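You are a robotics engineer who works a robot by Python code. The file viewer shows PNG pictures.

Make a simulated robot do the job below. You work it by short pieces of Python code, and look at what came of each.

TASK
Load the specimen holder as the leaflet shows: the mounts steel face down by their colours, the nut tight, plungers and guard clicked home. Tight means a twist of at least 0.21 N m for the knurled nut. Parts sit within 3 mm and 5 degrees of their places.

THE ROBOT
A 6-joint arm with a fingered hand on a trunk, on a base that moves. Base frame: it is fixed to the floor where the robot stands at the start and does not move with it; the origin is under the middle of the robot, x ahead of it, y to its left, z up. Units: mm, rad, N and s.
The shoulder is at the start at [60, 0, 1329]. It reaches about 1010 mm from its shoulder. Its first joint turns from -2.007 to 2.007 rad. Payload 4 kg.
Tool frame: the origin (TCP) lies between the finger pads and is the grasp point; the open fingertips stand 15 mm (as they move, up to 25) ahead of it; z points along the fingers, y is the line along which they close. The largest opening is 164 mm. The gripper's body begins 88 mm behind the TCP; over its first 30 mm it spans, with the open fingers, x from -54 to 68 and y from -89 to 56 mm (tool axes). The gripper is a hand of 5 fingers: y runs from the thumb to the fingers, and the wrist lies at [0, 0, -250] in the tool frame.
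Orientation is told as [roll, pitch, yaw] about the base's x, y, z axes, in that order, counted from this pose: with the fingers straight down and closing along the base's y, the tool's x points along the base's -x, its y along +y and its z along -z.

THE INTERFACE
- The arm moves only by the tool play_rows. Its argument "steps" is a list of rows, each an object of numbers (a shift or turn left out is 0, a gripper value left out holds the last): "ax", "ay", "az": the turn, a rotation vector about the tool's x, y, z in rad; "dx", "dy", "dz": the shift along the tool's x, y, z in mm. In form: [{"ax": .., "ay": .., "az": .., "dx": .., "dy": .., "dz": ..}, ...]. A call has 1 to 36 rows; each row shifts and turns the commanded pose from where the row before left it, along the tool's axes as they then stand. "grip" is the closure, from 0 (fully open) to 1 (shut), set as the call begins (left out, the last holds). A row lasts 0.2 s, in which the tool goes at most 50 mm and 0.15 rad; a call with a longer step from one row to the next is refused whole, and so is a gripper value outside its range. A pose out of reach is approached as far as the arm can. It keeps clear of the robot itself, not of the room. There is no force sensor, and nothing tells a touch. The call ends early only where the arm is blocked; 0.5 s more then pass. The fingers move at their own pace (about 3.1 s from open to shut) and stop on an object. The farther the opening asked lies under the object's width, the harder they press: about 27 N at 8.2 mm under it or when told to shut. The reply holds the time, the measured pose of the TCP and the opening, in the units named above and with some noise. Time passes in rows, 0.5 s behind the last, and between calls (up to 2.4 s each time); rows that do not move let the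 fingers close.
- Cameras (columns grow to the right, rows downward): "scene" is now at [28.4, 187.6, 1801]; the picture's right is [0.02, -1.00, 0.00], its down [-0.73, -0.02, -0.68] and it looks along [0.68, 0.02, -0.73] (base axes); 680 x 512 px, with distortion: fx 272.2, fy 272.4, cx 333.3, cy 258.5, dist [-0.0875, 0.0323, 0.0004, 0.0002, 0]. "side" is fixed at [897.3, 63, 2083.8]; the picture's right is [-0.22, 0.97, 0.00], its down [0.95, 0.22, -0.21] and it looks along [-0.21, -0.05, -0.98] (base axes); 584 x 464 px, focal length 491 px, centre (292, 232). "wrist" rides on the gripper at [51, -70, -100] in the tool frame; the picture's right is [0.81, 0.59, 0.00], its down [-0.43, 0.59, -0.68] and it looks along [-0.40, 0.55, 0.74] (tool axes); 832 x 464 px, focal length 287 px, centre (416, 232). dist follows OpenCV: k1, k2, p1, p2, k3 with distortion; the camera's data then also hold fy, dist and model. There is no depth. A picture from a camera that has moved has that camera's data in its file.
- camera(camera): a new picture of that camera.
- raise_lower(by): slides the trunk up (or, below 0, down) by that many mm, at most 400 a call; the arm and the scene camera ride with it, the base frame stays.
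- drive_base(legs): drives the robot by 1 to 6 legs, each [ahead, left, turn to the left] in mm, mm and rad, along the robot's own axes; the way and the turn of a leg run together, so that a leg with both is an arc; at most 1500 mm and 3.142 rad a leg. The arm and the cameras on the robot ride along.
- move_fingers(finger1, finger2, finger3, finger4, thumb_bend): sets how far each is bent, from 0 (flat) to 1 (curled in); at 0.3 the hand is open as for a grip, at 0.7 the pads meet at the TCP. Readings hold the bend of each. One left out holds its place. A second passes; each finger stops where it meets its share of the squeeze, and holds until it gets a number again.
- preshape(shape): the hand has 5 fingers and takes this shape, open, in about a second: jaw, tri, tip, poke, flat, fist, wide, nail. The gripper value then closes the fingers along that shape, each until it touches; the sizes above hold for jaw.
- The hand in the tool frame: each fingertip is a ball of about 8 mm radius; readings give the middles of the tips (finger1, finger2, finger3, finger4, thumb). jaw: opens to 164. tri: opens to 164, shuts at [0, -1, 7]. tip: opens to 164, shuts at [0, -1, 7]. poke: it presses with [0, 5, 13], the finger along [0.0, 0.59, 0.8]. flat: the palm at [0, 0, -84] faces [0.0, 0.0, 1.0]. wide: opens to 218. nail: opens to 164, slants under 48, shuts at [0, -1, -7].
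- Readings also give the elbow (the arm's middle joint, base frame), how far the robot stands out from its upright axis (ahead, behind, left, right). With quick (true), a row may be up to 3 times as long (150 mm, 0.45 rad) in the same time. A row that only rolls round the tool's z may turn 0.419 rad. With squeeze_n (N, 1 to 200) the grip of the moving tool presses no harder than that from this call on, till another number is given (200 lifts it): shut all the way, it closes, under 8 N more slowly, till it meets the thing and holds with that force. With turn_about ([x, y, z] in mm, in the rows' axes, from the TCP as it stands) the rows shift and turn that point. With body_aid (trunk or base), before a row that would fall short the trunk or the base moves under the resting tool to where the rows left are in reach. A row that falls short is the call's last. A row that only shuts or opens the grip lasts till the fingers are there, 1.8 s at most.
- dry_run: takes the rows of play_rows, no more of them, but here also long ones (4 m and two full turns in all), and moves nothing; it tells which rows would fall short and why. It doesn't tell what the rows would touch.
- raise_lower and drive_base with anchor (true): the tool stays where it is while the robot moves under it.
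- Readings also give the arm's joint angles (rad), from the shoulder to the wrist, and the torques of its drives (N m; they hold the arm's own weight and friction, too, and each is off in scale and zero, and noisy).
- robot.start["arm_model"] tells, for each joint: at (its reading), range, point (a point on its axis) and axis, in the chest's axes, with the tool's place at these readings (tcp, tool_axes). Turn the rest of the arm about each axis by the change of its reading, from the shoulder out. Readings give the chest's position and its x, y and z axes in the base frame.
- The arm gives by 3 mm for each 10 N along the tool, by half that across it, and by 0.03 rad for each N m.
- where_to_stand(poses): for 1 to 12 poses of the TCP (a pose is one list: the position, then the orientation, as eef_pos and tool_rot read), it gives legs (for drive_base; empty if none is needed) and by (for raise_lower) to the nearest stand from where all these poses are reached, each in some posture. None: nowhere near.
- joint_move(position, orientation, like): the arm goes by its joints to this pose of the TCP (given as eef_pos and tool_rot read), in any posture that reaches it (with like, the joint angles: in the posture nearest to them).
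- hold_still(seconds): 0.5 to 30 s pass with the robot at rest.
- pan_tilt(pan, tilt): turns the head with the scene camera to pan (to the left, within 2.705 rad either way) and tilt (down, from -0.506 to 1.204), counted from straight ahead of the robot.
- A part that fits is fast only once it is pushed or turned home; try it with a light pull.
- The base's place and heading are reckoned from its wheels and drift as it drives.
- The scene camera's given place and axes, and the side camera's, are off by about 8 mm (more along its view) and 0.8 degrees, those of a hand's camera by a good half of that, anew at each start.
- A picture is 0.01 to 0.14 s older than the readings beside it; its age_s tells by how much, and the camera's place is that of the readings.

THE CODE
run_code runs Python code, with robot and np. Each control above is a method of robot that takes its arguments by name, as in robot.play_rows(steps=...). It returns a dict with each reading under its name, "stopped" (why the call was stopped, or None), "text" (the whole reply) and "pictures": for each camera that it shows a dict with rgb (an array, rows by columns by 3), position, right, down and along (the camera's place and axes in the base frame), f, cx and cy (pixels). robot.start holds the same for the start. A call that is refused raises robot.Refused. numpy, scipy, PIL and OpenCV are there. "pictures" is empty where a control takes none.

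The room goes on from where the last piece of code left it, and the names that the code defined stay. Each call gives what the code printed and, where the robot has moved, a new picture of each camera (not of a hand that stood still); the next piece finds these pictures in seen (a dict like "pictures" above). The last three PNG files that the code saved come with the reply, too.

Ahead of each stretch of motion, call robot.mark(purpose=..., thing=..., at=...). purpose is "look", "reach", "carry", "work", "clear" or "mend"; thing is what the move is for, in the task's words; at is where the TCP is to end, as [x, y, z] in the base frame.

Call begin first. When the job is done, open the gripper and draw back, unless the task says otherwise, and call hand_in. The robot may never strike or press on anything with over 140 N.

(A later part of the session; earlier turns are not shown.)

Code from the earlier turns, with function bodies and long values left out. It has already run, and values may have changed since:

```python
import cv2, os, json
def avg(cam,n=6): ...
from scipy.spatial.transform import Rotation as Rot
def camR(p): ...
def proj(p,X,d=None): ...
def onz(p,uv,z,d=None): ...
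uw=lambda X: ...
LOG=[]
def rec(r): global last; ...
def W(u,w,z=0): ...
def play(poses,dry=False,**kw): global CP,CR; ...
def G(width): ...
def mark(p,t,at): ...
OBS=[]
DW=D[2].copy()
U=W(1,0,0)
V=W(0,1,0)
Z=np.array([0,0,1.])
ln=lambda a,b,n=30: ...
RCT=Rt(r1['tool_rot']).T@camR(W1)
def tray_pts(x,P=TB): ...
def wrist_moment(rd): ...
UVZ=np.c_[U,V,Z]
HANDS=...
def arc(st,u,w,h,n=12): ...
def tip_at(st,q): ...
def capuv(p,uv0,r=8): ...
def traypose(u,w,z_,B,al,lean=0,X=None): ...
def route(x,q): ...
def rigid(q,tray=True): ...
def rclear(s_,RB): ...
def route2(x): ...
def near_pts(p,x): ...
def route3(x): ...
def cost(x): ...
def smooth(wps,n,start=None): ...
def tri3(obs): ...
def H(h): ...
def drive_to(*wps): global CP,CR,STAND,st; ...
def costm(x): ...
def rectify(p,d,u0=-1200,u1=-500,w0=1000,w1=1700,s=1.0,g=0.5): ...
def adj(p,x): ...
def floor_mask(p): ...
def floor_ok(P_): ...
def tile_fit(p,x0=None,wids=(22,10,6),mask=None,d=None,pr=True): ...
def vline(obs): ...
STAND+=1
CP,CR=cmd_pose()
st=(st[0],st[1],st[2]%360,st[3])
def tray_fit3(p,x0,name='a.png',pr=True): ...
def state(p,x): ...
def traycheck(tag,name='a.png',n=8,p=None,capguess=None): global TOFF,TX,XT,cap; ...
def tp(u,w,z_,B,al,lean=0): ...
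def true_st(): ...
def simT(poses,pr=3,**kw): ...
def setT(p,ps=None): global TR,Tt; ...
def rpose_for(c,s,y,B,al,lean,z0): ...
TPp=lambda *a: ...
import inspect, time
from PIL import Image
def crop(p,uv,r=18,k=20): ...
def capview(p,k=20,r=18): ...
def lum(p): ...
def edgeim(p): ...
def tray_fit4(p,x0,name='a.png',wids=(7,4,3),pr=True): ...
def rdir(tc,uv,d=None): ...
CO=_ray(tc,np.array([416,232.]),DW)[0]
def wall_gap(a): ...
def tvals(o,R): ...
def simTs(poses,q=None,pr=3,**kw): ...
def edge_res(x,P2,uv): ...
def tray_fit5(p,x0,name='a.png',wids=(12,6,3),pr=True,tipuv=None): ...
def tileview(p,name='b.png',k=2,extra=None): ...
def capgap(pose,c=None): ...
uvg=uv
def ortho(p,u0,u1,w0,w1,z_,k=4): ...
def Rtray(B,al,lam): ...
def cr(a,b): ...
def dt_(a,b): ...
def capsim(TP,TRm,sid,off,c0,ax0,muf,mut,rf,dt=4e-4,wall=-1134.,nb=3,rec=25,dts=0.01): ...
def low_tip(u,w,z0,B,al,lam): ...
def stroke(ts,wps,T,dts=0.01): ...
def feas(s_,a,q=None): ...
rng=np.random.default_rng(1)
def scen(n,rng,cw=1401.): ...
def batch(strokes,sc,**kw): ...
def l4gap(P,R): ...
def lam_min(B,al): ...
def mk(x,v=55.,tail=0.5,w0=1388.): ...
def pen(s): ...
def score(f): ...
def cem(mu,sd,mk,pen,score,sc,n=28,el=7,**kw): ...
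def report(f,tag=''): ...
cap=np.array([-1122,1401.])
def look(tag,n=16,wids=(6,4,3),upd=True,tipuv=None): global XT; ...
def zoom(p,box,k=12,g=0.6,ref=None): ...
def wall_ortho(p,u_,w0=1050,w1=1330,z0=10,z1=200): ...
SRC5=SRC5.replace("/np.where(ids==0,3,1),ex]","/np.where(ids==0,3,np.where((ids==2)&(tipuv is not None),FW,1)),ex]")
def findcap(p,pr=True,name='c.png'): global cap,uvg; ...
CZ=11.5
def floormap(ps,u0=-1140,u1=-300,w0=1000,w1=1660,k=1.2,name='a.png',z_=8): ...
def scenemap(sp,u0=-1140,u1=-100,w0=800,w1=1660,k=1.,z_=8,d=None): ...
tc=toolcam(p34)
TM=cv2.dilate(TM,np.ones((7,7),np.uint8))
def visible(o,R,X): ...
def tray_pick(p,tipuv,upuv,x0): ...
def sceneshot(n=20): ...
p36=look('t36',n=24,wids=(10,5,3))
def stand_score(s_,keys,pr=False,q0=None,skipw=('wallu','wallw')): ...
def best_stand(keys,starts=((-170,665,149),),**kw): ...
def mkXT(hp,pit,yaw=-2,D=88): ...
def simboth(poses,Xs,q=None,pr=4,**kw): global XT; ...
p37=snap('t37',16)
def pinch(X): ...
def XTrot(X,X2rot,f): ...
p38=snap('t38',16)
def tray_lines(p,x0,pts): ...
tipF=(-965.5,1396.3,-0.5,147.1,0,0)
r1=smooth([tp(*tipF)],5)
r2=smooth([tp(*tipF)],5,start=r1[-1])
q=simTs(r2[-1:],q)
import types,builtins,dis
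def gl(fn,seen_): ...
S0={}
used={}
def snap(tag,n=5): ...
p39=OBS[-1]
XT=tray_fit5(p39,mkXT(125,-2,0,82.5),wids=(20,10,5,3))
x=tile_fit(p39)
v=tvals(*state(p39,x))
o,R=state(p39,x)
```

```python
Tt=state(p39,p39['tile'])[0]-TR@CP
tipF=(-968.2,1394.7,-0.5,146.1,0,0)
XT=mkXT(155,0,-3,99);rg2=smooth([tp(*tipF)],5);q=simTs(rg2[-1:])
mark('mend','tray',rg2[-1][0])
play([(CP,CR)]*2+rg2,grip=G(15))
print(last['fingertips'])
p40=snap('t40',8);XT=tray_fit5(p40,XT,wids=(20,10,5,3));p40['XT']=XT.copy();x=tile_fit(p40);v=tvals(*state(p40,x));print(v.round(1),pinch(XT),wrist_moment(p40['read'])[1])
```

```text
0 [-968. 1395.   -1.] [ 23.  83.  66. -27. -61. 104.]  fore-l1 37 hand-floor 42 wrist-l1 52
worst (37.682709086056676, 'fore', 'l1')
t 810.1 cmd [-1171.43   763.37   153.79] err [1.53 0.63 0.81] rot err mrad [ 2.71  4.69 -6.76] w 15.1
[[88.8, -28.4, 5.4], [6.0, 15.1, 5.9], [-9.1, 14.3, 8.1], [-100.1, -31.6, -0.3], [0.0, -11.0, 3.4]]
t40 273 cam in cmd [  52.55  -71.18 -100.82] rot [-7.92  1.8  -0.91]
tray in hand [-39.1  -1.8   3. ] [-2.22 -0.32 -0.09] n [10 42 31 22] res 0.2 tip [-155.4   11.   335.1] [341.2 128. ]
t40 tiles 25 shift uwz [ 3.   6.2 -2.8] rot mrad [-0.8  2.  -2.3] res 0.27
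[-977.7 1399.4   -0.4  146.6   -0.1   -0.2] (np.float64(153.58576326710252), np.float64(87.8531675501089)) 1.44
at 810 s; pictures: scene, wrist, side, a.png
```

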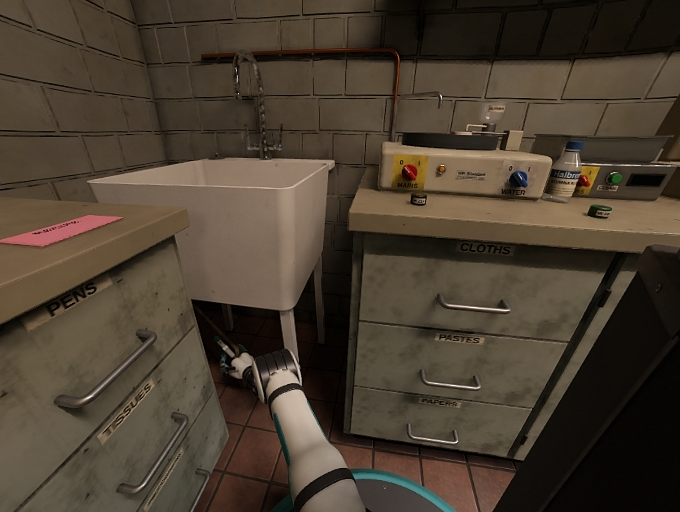

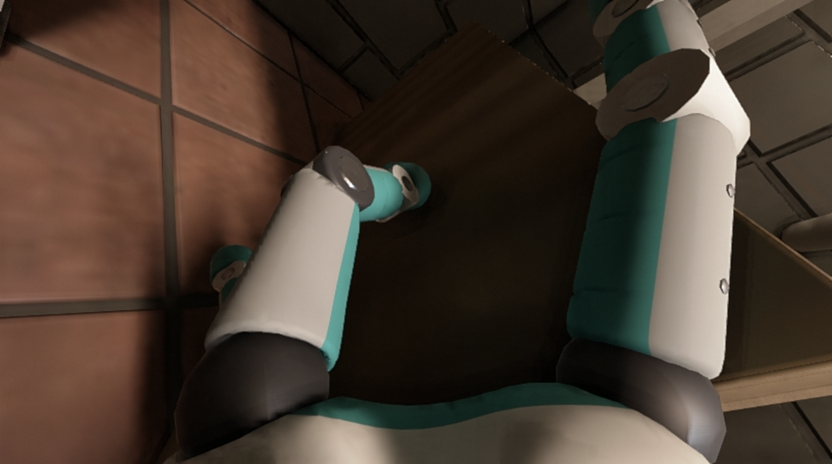

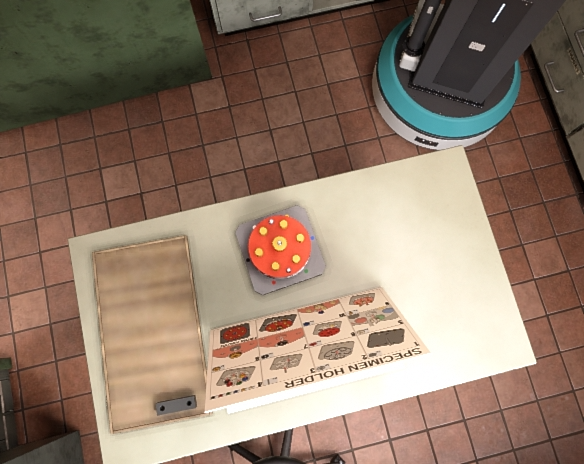

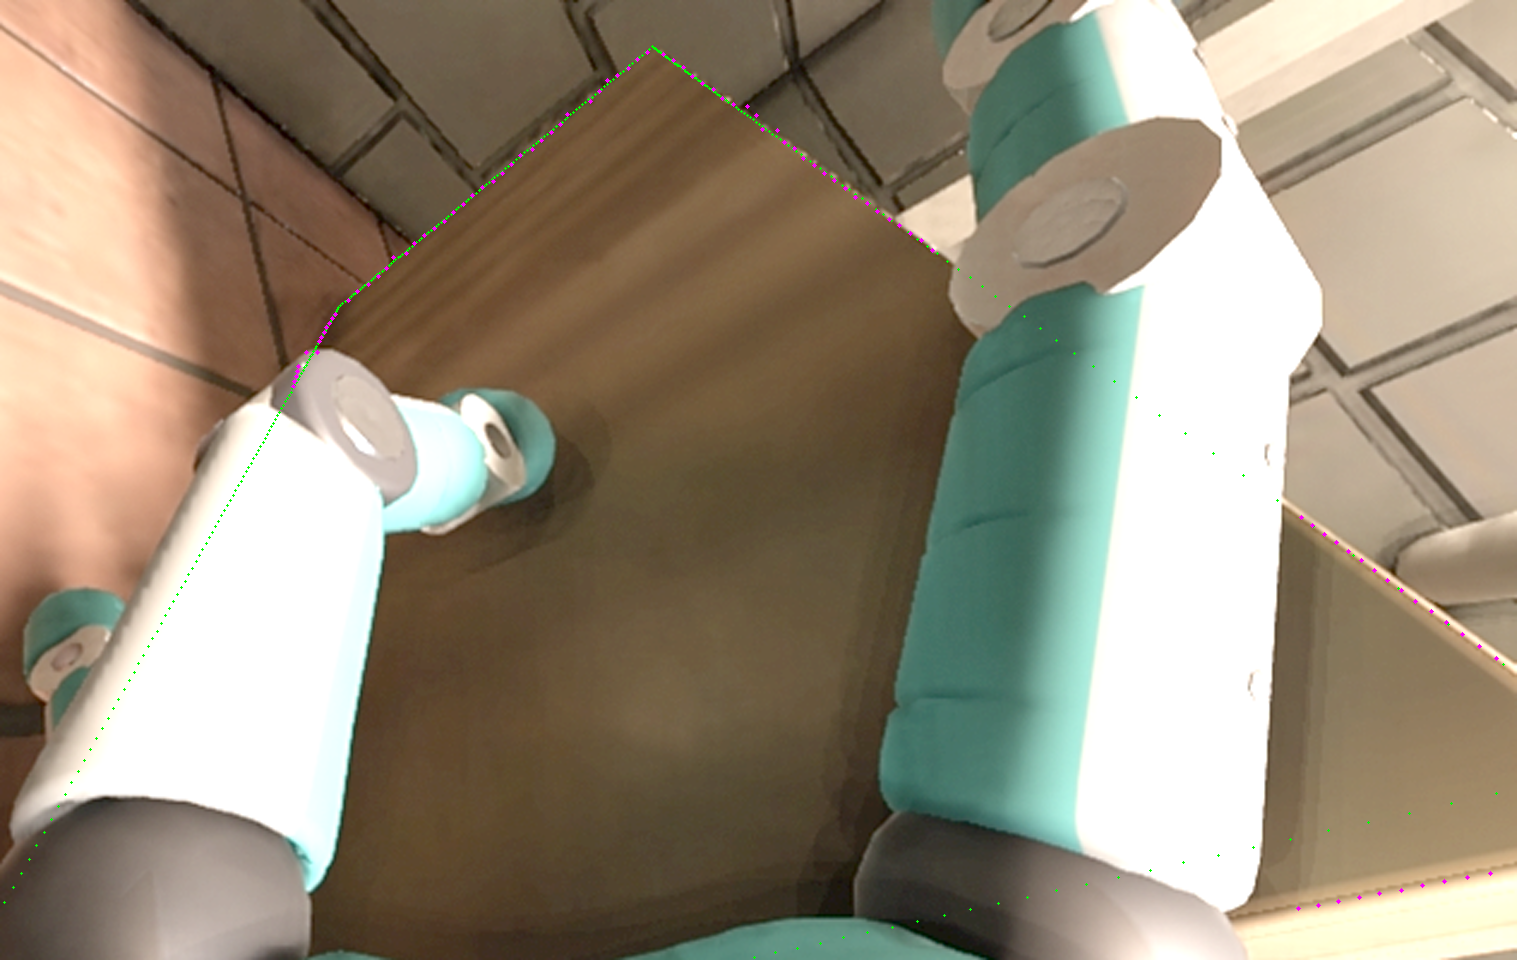

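```python
XT=mkXT(154,0,-2.2,91.5);Tt=state(p40,p40['tile'])[0]-TR@CP;Tt[2]+=2.5;ts=true_st();print(tvals(TR@CP+Tt,TR@CR).round(1))
mark('mend','tray',CP)
play([(CP,CR)],grip=1.0,squeeze_n=200);print(last['fingertips'])
# lift: the hand rises and tilts up while the tray takes up its sag
XT=mkXT(154,-4,-2.2,91);w1=tp(-975,1400,10,146,0,0)
XT=mkXT(154,-7,-2.2,90.5);w2=tp(-965,1425,40,140,1,0)
n4=smooth([w1,w2],10);q=simTs(n4[-2:]);print([uw(a).round(0) for a,b in n4[::3]])
RB=rigid(q);print([(round(r[0]),str(r[1]),r[2]) for r in [rclear(s_,RB) for s_ in arc(ts,-160,672,149,5)]],tip_at((-160,672,149,471.5),q))
```

```text
[-976.  1394.9    1.3  146.9    0.     0. ]
t 811.2 cmd [-1171.43   763.37   153.79] err [-0.47 -0.17  1.71] rot err mrad [ 2.68  3.43 -8.76] w 6.8
[[108.9, -35.2, -7.7], [6.0, 11.2, 6.1], [-6.3, 11.3, 4.8], [-108.7, -34.6, -7.5], [-0.9, -7.1, 5.9]]
0 [-965. 1424.   38.] [ 19.  80.  68. -14. -65.  97.]  fore-l1 70 fore-rear 70 fore0-rear 79
1 [-965. 1425.   40.] [ 19.  80.  68. -14. -65.  97.]  fore-rear 69 fore-l1 72 fore0-rear 78
worst (69.28656503757102, 'fore', 'rear')
[array([-700., 1210.,  154.]), array([-702., 1211.,  164.]), array([-709., 1210.,  185.]), array([-714., 1209.,  197.])]
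[(68, 'fore', 'rear'), (62, 'fore0', 'rear'), (54, 'elbow', 'basin'), (35, 'elbow', 'basin'), (17, 'elbow', 'basin')] [-1049.87  1522.14    40.1 ]
at 811 s; pictures: scene, wrist, side
```

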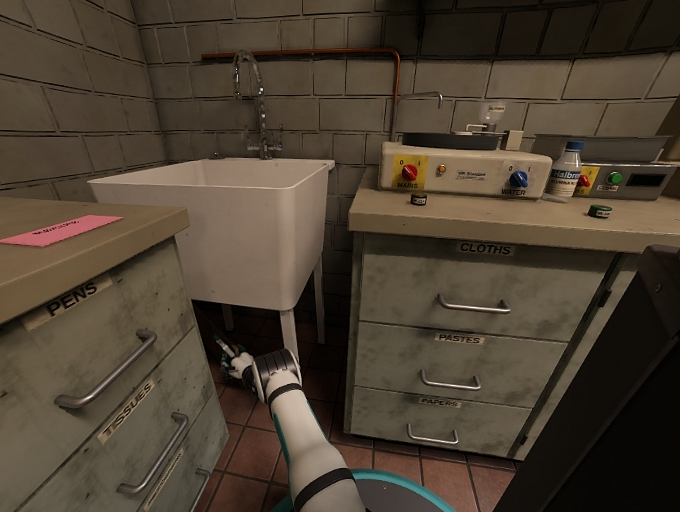

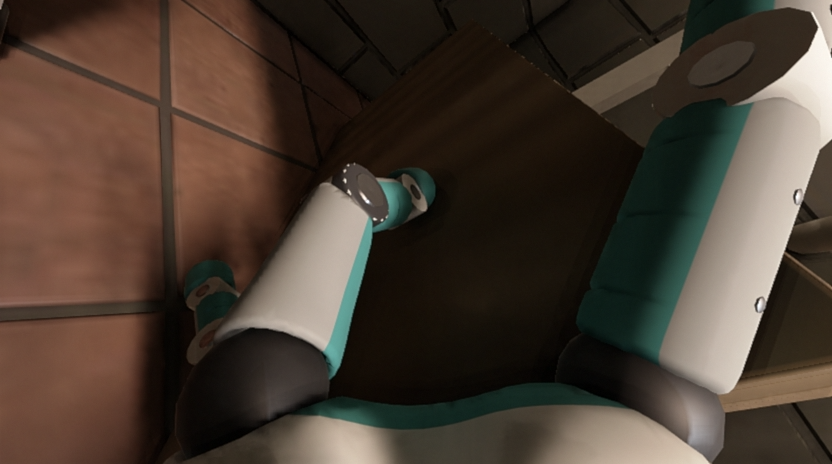

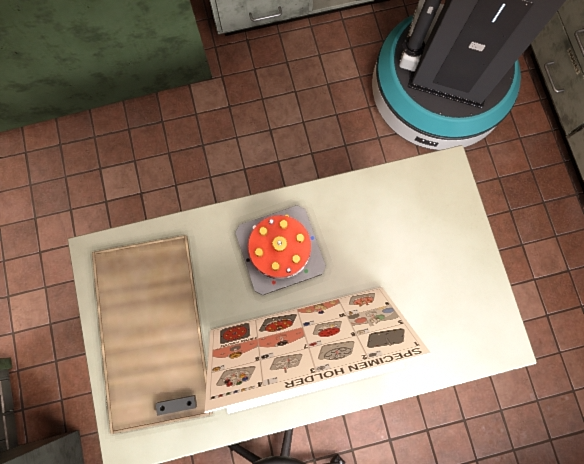

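```python
HM=np.zeros((464,832),np.uint8)
hpoly=[(322,174),(345,156),(372,168),(400,162),(430,168),(442,195),(420,222),(380,240),(350,370),(335,400),(420,395),(550,375),(560,340),(575,300),(622,180),(650,118),(648,85),(678,55),(684,0),(832,0),(832,165),(745,395),(735,464),(170,464),(170,380),(182,345),(180,280),(200,255),(236,262),(244,285),(290,205),(305,188)]
cv2.fillPoly(HM,[np.array(hpoly,np.int32)],1)
HANDS[6]=[109,-35,-8,12];HANDS[7]=[80,-26,-45,14];HANDS[8]=[-109,-35,-8,12];HANDS[9]=[-80,-26,-45,14]
FM=inspect.getsource(floor_mask).replace("[160,464],[172,395],[205,335],[200,270],[215,238],[262,240]","[160,464],[172,375],[178,280],[200,252],[240,258],[262,240]");exec(FM)
mark('mend','guard cap',n4[-1][0])
play(n4);print(last['fingertips'])
p41=snap('t41',12);Image.fromarray(zoom(p41,(0,0,832,464),2,0.6)).save('b.png')
for pit in (-4,-8,-12): x_=tray_fit5(p41,mkXT(154,pit,-2.2,90.5),wids=(16,8,4,3))
```

```text
t 813.7 cmd [-1183.2    755.93   197.44] err [-0.    0.07  0.56] rot err mrad [ 2.36 -4.37  3.34] w 6.0
[[89.5, -29.0, 5.2], [4.3, 10.5, 6.2], [-9.4, 10.1, 5.2], [-89.0, -29.5, 5.9], [-0.9, -7.1, 5.9]]
t41 274 cam in cmd [  52.52  -69.93 -101.28] rot [ 2.45 -6.73 -2.87]
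tray in hand [-42.6  -1.5   5.7] [-0.17 -2.01  1.75] n [ 4 20 24 17] res 0.54 tip [-168.5   -4.2  334.5] [327.8 125.3]
tray in hand [-39.9   1.1   3.9] [ 0.53 -8.84  3.67] n [ 0 35 29 29] res 0.23 tip [-202.7  -10.7  315.4] [306.4 140.1]
tray in hand [-42.4  -4.    4.3] [-0.37 -8.25  3.98] n [ 0 34 29 57] res 0.29 tip [-202.3  -11.5  317.6] [306.6 138.9]
at 814 s; pictures: scene, wrist, side, b.png, a.png
```

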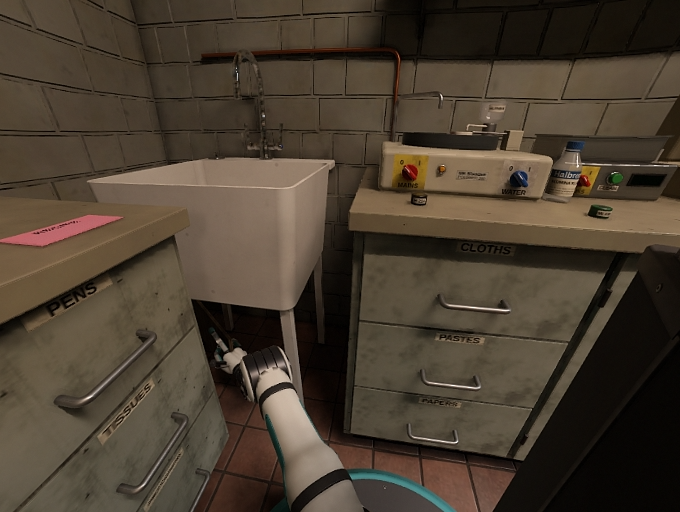

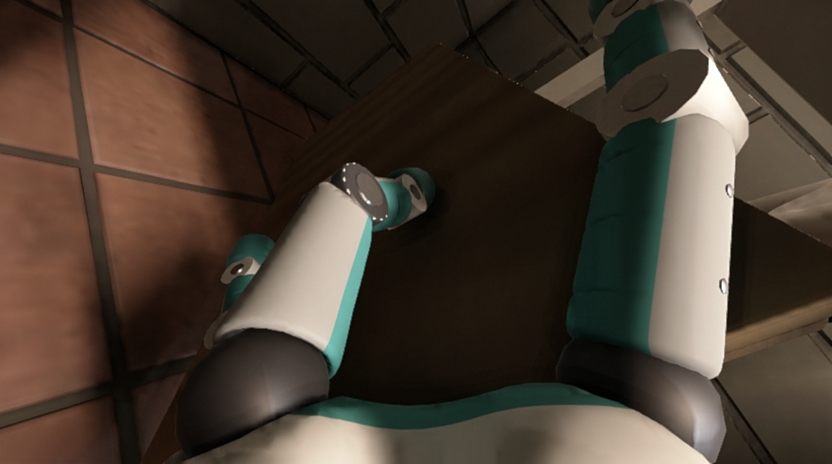

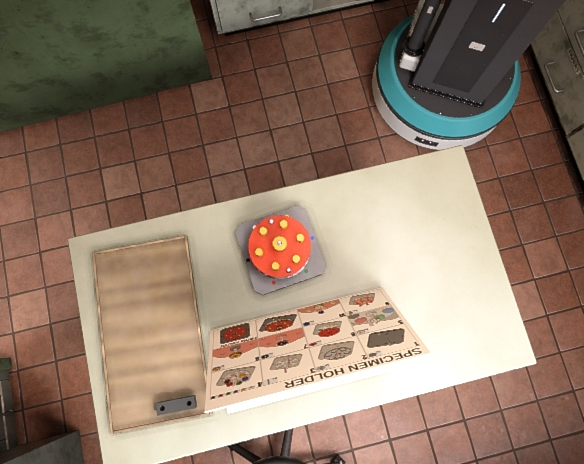

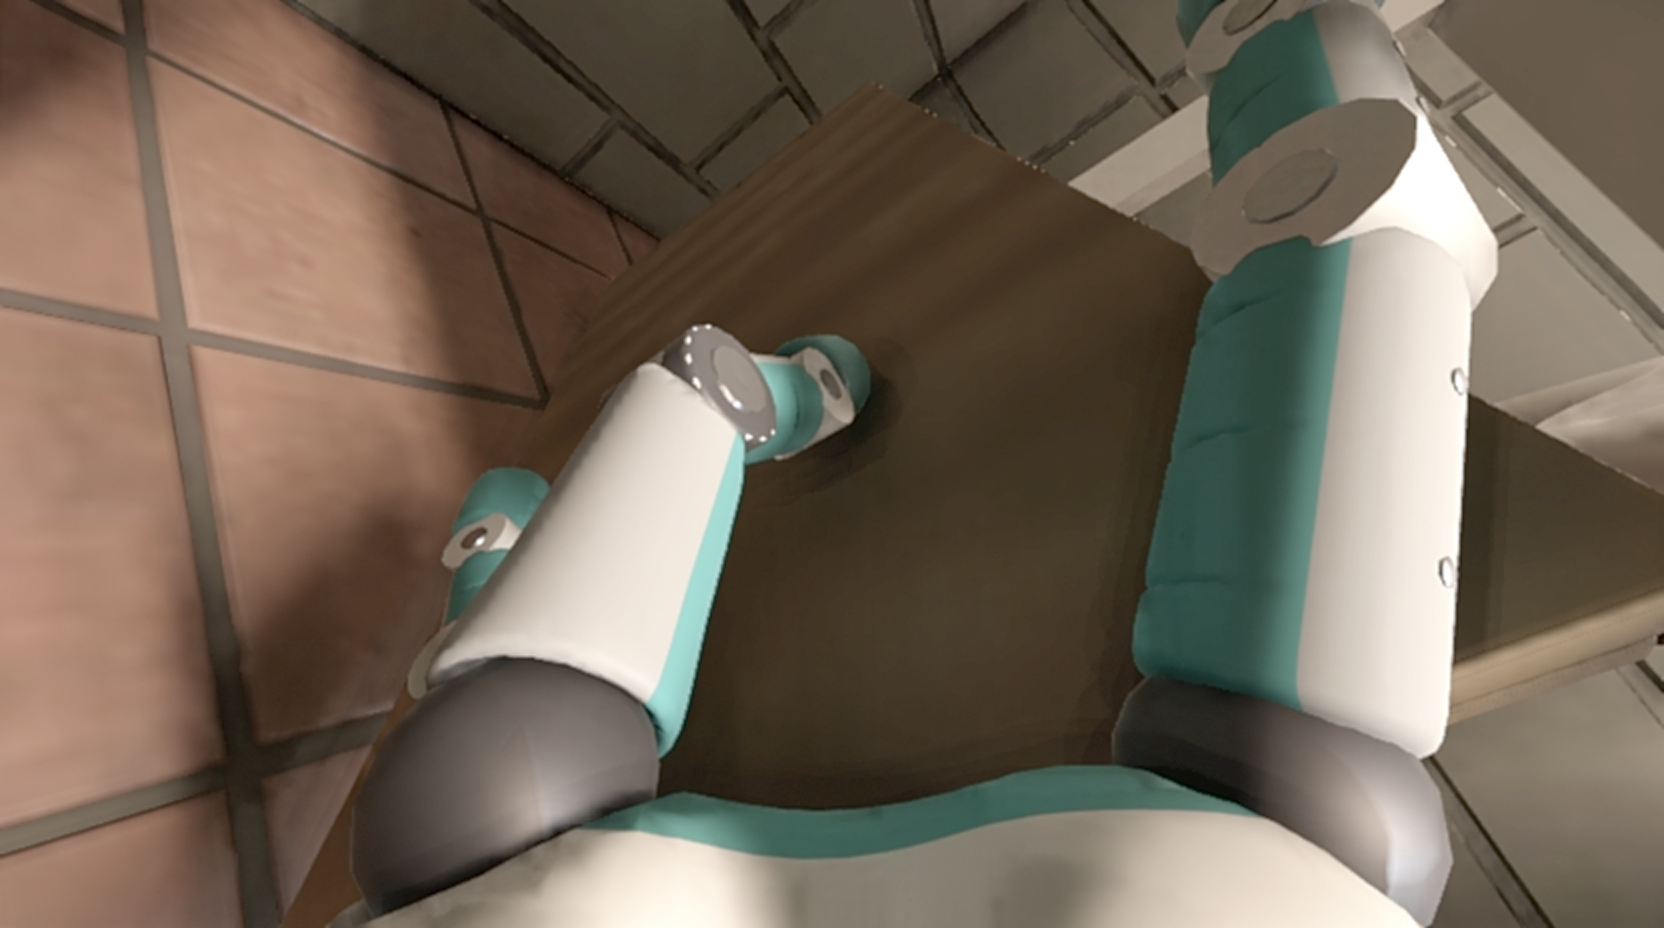

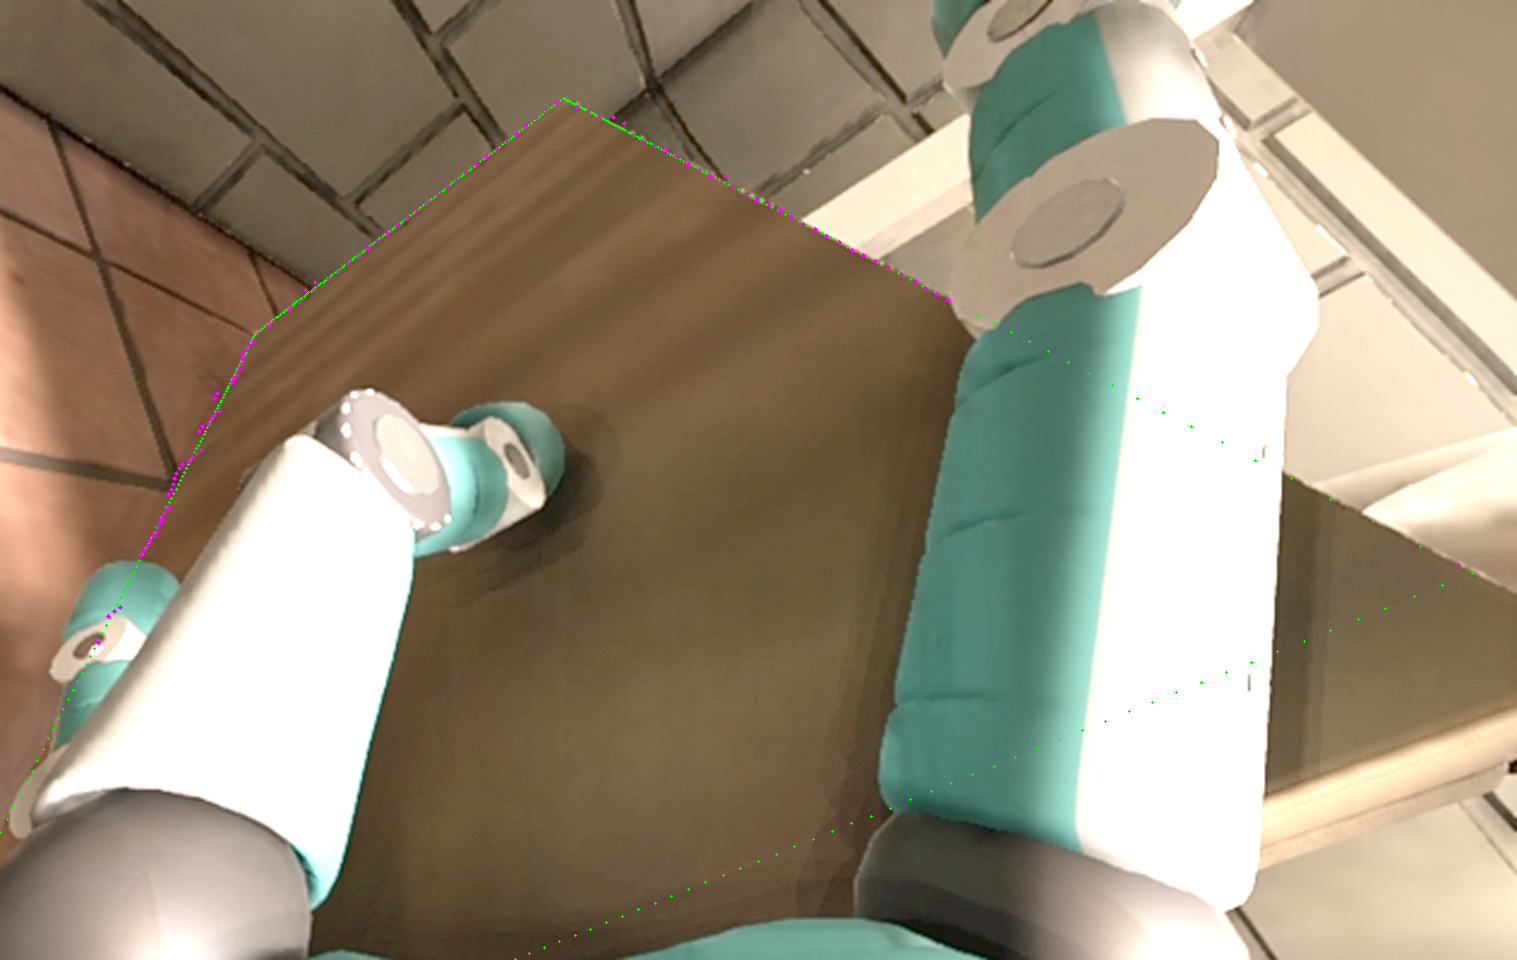

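```python
HM=np.zeros((464,832),np.uint8)
hpoly=[(322,172),(345,156),(372,168),(400,160),(430,168),(442,195),(420,222),(380,240),(350,370),(335,400),(420,395),(550,375),(560,320),(595,150),(590,105),(598,60),(585,20),(595,0),(700,0),(715,60),(755,125),(740,170),(730,370),(735,464),(170,464),(170,380),(200,330),(203,255),(240,230),(268,230),(290,205),(305,188)]
cv2.fillPoly(HM,[np.array(hpoly,np.int32)],1)
HANDS[6]=[92,-30,3,12];HANDS[7]=[70,-24,-40,14];HANDS[8]=[-95,-31,3,12];HANDS[9]=[-72,-24,-40,14]
FM=FM.replace("[160,464],[172,375],[178,280],[200,252],[240,258],[262,240]","[130,464],[172,375],[200,330],[205,255],[238,228],[266,228]");exec(FM)
SRC5=SRC5.replace("[xs[0],ty,4.5])/[3,1,2]","[xs[0],ty,xs[2]])/[3,1,0.8]").replace("/np.where(ids==0,3,np.where","/np.where(ids==0,8,np.where");exec(SRC5)
X0=tray_lines(p41,x_,[(0,727,331.3),(0,832,291.7),(2,306.5,139.5),(2,435,41),(3,306.5,139.5),(3,259,231),(3,141,460),(1,435,41),(1,832,247.5)])
XT=tray_fit5(p41,X0,wids=(4,3));p41['XT']=XT.copy();x=tile_fit(p41);v=tvals(*state(p41,x));print(v.round(1),pinch(XT),wrist_moment(p41['read'])[1])
setT(p41,[p38,p39,p41]);ts=true_st();qn=np.array(last['joint angles']);print(np.round(ts,1),np.round(st,1))
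a_f=(-995,1629,21,121,-1,0);r=best_stand([a_f,(-978,1590,45,122,0,0)],starts=((-160,672,149),(-140,675,140)));print(r);stand_score(r[1],[a_f],True)
```

```text
[-40.3  -3.6  -4.2] [-0.3 -8.3  4.4] [ 0.3 -1.5 -1.1  0.3 -0.1 -0.1  1.1 -0.6  0.1  0.8 -0.2  0.1]
tray in hand [-41.8  -4.5  -4.4] [-0.25 -8.32  3.66] n [13 48 31 56] res 0.18 tip [-202.   -11.9  308.6] [304.8 141.3]
t41 tiles 27 shift uwz [ 2.   6.6 -2. ] rot mrad [-1.6  2.1 -3.2] res 0.29
[-976.8 1405.7   26.7  142.4    2.5    3.4] (np.float64(156.7182608939765), np.float64(89.32502644014838)) 3.87
[-81.9 568.4 148.6 471.4] [-81.  565.5 148.9 471.4]
((7, 'tray', 'l4'), (-138.0, 674.0, 148.0, 471.5))
[-995 1629   21  121   -1    0] [  8.  97.  38.  22. -57.  71.] e0 base-lefth 9 fore0-rear 12 tray-l4 13
at 814 s; pictures: a.png
```

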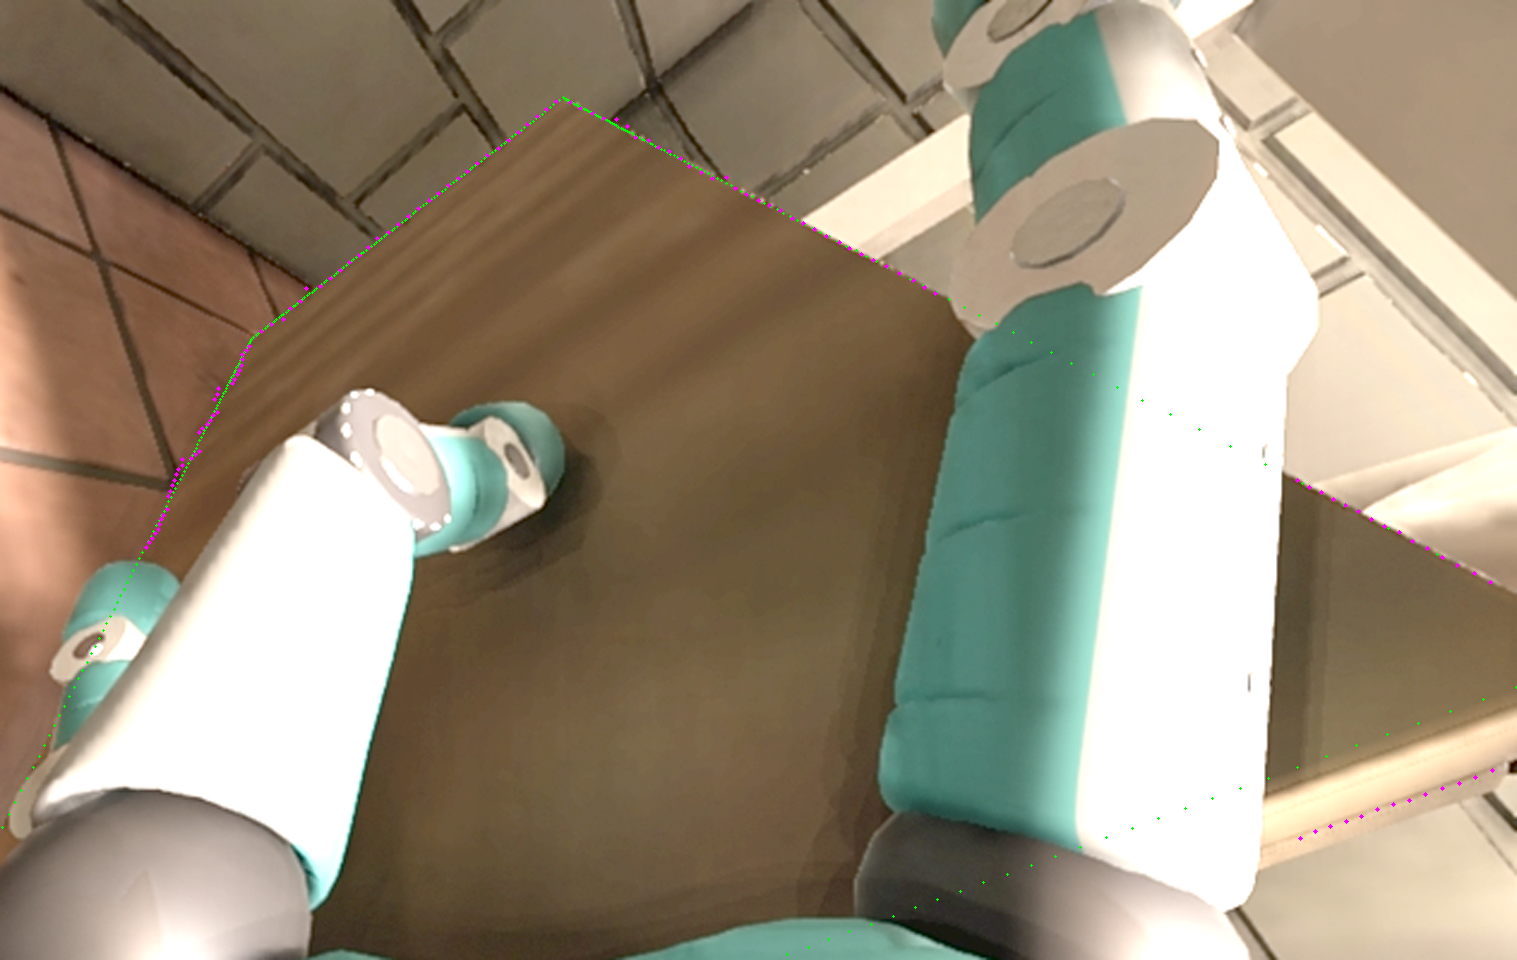

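```python
RB=rigid(qn);s1=(-148,671,148.6,471.5);print([(round(r[0]),str(r[1]),r[2]) for r in [rclear(s_,RB) for s_ in arc(ts,*s1[:3],5)]],tip_at(s1,qn))
mark('mend','guard cap',CP+W(-66,102,0))
drive_to((st[0]+s1[0]-ts[0],st[1]+s1[1]-ts[1],st[2]))
p42=look('t42',n=12,wids=(8,4,3));setT(p42,[p39,p41,p42]);ts=true_st();qn=np.array(last['joint angles']);print(np.round(ts,1))
v=p42['tv'];n5=smooth([tp(-1025,1545,42,133,1,1),tp(-985,1583,48,124,0,0)],12);q=simTs(n5,pr=2)
```

```text
[(69, 'fore', 'l1'), (61, 'fore0', 'l1'), (54, 'elbow', 'basin'), (35, 'elbow', 'basin'), (16, 'elbow', 'basin')] [-1045.04  1509.24    33.24]
stand [-150.2  667.1  148.9  471.9] t 815.0
t42 275 cam in cmd [  52.16  -70.4  -100.45] rot [-1.31 -3.41  0.7 ]
tray in hand [-41.9  -4.6  -4.3] [-0.2  -8.26  3.02] n [ 0 46 31 45] res 0.33 tip [-201.9  -10.7  308.9] [305.5 141.7]
t42 tiles 18 shift uwz [ 3.4  4.8 -0.4] rot mrad [-1.3  1.6 -4. ] res 0.35
tip [-1043.6  1507.     29.9   142.4     2.3     2.8] lowest 29.3 moment 3.64 [ 19.  80.   0.  68. -14. -65.  97.] [  1.2 -33.7   0.8 -12.8   0.5  -3.6   0.1]
[-150.5  669.3  148.6  471.9]
0 [-1044.  1508.    30.] [ 19.  80.  69. -14. -65.  97.]  elbow-basin 16 fore0-basin 26 base-lefth 30
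2 [-1043.  1514.    33.] [ 18.  80.  69. -11. -65.  95.]  elbow-basin 21 base-lefth 30 fore0-basin 31
4 [-1037.  1528.    38.] [ 16.  80.  69.  -4. -65.  91.]  elbow-basin 29 base-lefth 30 base-left 32
6 [-1022.  1549.    43.] [ 13.  80.  68.   3. -66.  86.]  elbow-rear 27 base-lefth 30 fore0-rear 31
8 [-1001.  1569.    46.] [ 11.  81.  67.  10. -66.  82.]  elbow-rear 16 fore0-rear 17 tray-l4 23
10 [-987. 1581.   48.] [ 10.  81.  66.  15. -66.  79.]  fore0-rear 9 elbow-rear 11 tray-l4 12
11 [-985. 1583.   48.] [ 10.  82.  65.  15. -66.  79.]  fore0-rear 8 elbow-rear 10 tray-l4 11
worst (8.287979415312691, 'fore0', 'rear')
at 815 s; pictures: scene, wrist, side, a.png
```

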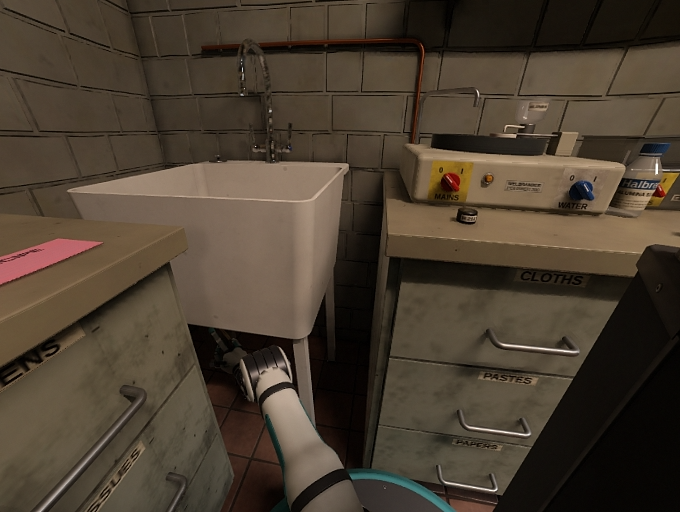

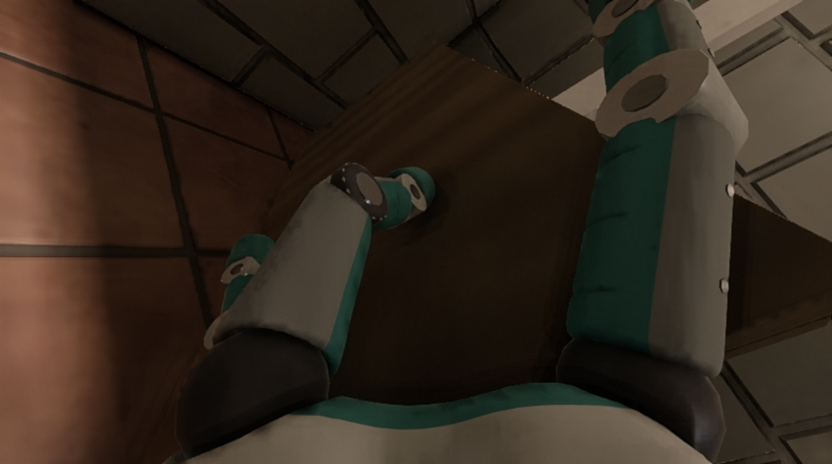

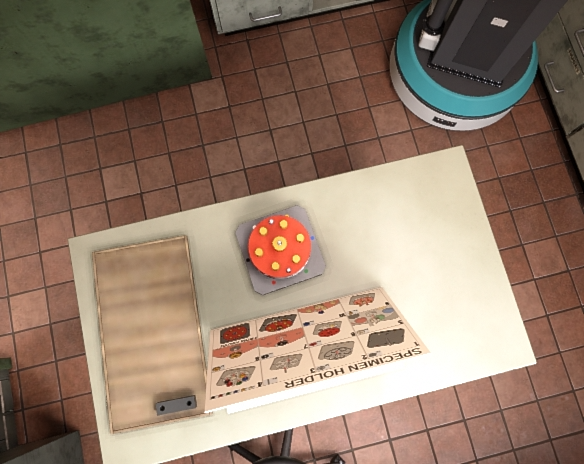

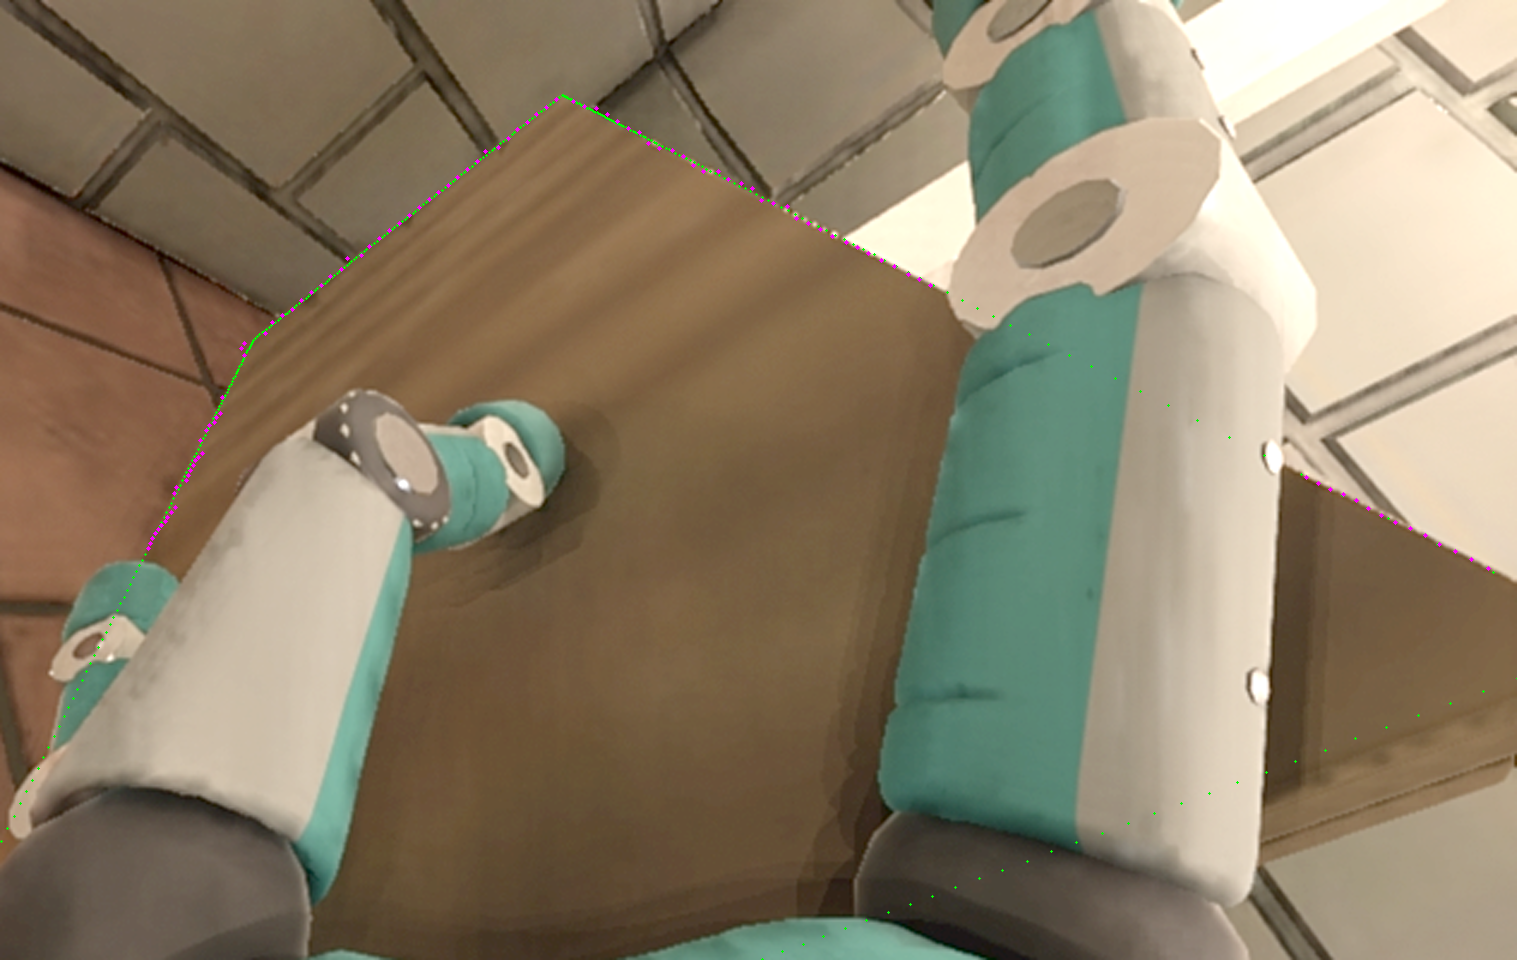

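```python
def setTM():
    global TM
    B_=tray_pts(XT);pts=np.vstack([ln(B_[i],B_[(i+1)%4],80) for i in range(4)]);pts=pts[(pts-CO)@tc['along']>0.3*np.linalg.norm(pts-CO,axis=1)]
    TM=HM.copy();cv2.fillPoly(TM,[cv2.convexHull(proj(tc,pts,DW).astype(np.int32))],1);TM[395:,170:740]=1
setTM();DT=cv2.distanceTransform(1-TM,cv2.DIST_L2,3)
for a in ((-992,1585,55,125,0,0),(-995,1595,55,124,-1,0),(-997,1605,50,123,-1,0),(-995,1600,65,123.5,-2,0)):
    o,R=traypose(*a);uv=proj(tc,((W(-986,1622,9)-o)@R)[None],DW)[0];print(a,uv.round(0),'px free',DT[int(uv[1]),int(uv[0])].round(0),stand_score(ts,[a]))
```

```text
(-992, 1585, 55, 125, 0, 0) [300. 164.] px free 0.0 (13, 'fore0', 'rear')
(-995, 1595, 55, 124, -1, 0) [297. 165.] px free 0.0 (9, 'fore0', 'rear')
(-997, 1605, 50, 123, -1, 0) [296. 164.] px free 0.0 (7, 'fore0', 'rear')
(-995, 1600, 65, 123.5, -2, 0) [291. 169.] px free 1.0 (8, 'fore0', 'rear')
at 815 s; pictures: none, as the robot has not moved
```

```python
R_=[]
for it in range(400):
    a=(rng.uniform(-1010,-985),rng.uniform(1585,1618),rng.uniform(60,110),rng.uniform(121,128),rng.uniform(-7,0),rng.uniform(-4,2))
    o,R=traypose(*a);uv=proj(tc,((W(-986,1622,9)-o)@R)[None],DW)[0];fr_=DT[int(uv[1]),int(uv[0])]
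    if fr_>8: R_.append((stand_score(ts,[a]),np.round(a),fr_.round(0),uv.round(0)))
R_.sort(key=lambda r:-r[0][0]+r[1][2]/10);[print(r) for r in R_[:6]]
```

```text
((19, 'base', 'lefth'), array([-1009.,  1610.,   101.,   126.,    -1.,    -3.]), np.float32(9.0), array([273., 186.]))
((15, 'fore0', 'rear'), array([-1008.,  1607.,   109.,   125.,    -2.,    -3.]), np.float32(10.0), array([270., 189.]))
((9, 'fore0', 'rear'), array([-991., 1617.,   69.,  123.,   -0.,   -3.]), np.float32(12.0), array([279., 166.]))
((12, 'tray', 'l4'), array([-995., 1592.,  105.,  126.,   -3.,   -2.]), np.float32(9.0), array([275., 183.]))
((11, 'tray', 'l4'), array([-998., 1618.,   99.,  124.,   -3.,   -2.]), np.float32(16.0), array([268., 181.]))
((10, 'tray', 'l4'), array([-998., 1608.,   92.,  126.,   -3.,   -4.]), np.float32(11.0), array([273., 179.]))
at 815 s; pictures: none, as the robot has not moved
```

```python
n5=smooth([tp(-1030,1555,60,133,0.5,0),tp(-1001,1610,95,125,-2,-2.5)],12);q=simTs(n5,pr=3)
mark('mend','guard cap',n5[-1][0])
play(n5)
p43=look('t43',n=30,wids=(8,4,3))
HMd=cv2.dilate(HM,np.ones((5,5),np.uint8))
def findcap(p,name='c.png'):
    global cap,uvg
    f=p['rgb'].astype(np.float32);b=cv2.GaussianBlur(f[:,:,2]-f[:,:,0],(0,0),1.5)-0.8*np.clip(cv2.GaussianBlur(f[:,:,1]-f[:,:,0],(0,0),1.5),0,None)
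    b[HMd>0]=-9;b[:,420:]=-9;j=np.unravel_index(b.argmax(),b.shape);print('blue',b.max().round(1),j[::-1])
    if b.max()>2.5:
        uv,_=capuv(p,(j[1],j[0]),12);cap=uw(onz(adj(p,p['tile']),uv,CZ,DW))[:2];p['cap']=cap.copy();p['capuv']=uvg=uv
        v=p['tv'];d=np.r_[cap,9]-v[:3];d=Rtray(*v[3:]).T@d;print('cap',cap.round(1),uv.round(1),'l,y,s',d.round(1))
        a=np.ascontiguousarray(zoom(p,(int(uv[0])-22,int(uv[1])-22,int(uv[0])+22,int(uv[1])+22),20,0.75));qa=adj(p,p['tile']);c=W(*cap,CZ)
        for d,col in((U,(255,0,0)),(V,(0,255,0)),(Z,(255,255,0))):
            e=(proj(qa,np.array([c+d*15,c+d*26]),DW)-[int(uv[0])-22,int(uv[1])-22])*20;cv2.line(a,tuple(int(v) for v in e[0]),tuple(int(v) for v in e[1]),col,2)
        Image.fromarray(a).save(name)
CZ=9.;findcap(p43);tileview(p43)
```

```text
0 [-1044.  1508.    31.] [ 19.  79.  69. -14. -65.  97.]  elbow-basin 16 fore0-basin 26 base-lefth 30
3 [-1040.  1528.    43.] [ 16.  79.  69.  -6. -65.  92.]  elbow-basin 25 base-lefth 30 base-left 32
6 [-1025.  1566.    67.] [ 13.  79.  66.   4. -64.  84.]  elbow-rear 25 fore0-rear 29 base-lefth 30
9 [-1006.  1602.    90.] [ 12.  80.  62.  11. -63.  78.]  tray-l4 16 elbow-rear 17 fore0-rear 18
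11 [-1001.  1610.    95.] [ 11.  81.  61.  13. -63.  77.]  tray-l4 13 elbow-rear 16 fore0-rear 16
worst (13.543074892439222, 'tray', 'l4')
t 817.9 cmd [-1324.07   813.94   238.18] err [ 1.47 -0.94 -2.18] rot err mrad [-2.88 -1.45  2.29] w 6.1
t43 276 cam in cmd [  49.88  -68.99 -102.6 ] rot [ 1.15 -4.9   0.29]
tray in hand [-41.8  -5.2  -4.2] [ 0.32 -9.09  3.42] n [ 9 48 31 58] res 0.23 tip [-206.1  -15.3  306.6] [300.8 141.6]
t43 tiles 19 shift uwz [3.5 4.9 0.3] rot mrad [-0.7  1.7 -1.7] res 0.24
tip [-1002.8  1604.3    87.7   125.7    -1.2    -2. ] lowest 87.7 moment 3.91 [ 11.  81.   0.  61.  12. -63.  77.] [  1.2 -36.1   1.  -13.9  -0.5  -3.8   0.1]
blue 18.0 (np.int64(278), np.int64(178))
cap [-987.4 1630.2] [278.  179.5] l,y,s [-79.9  24.8 -10.4]
at 818 s; pictures: scene, wrist, side, a.png, c.png, b.png
```

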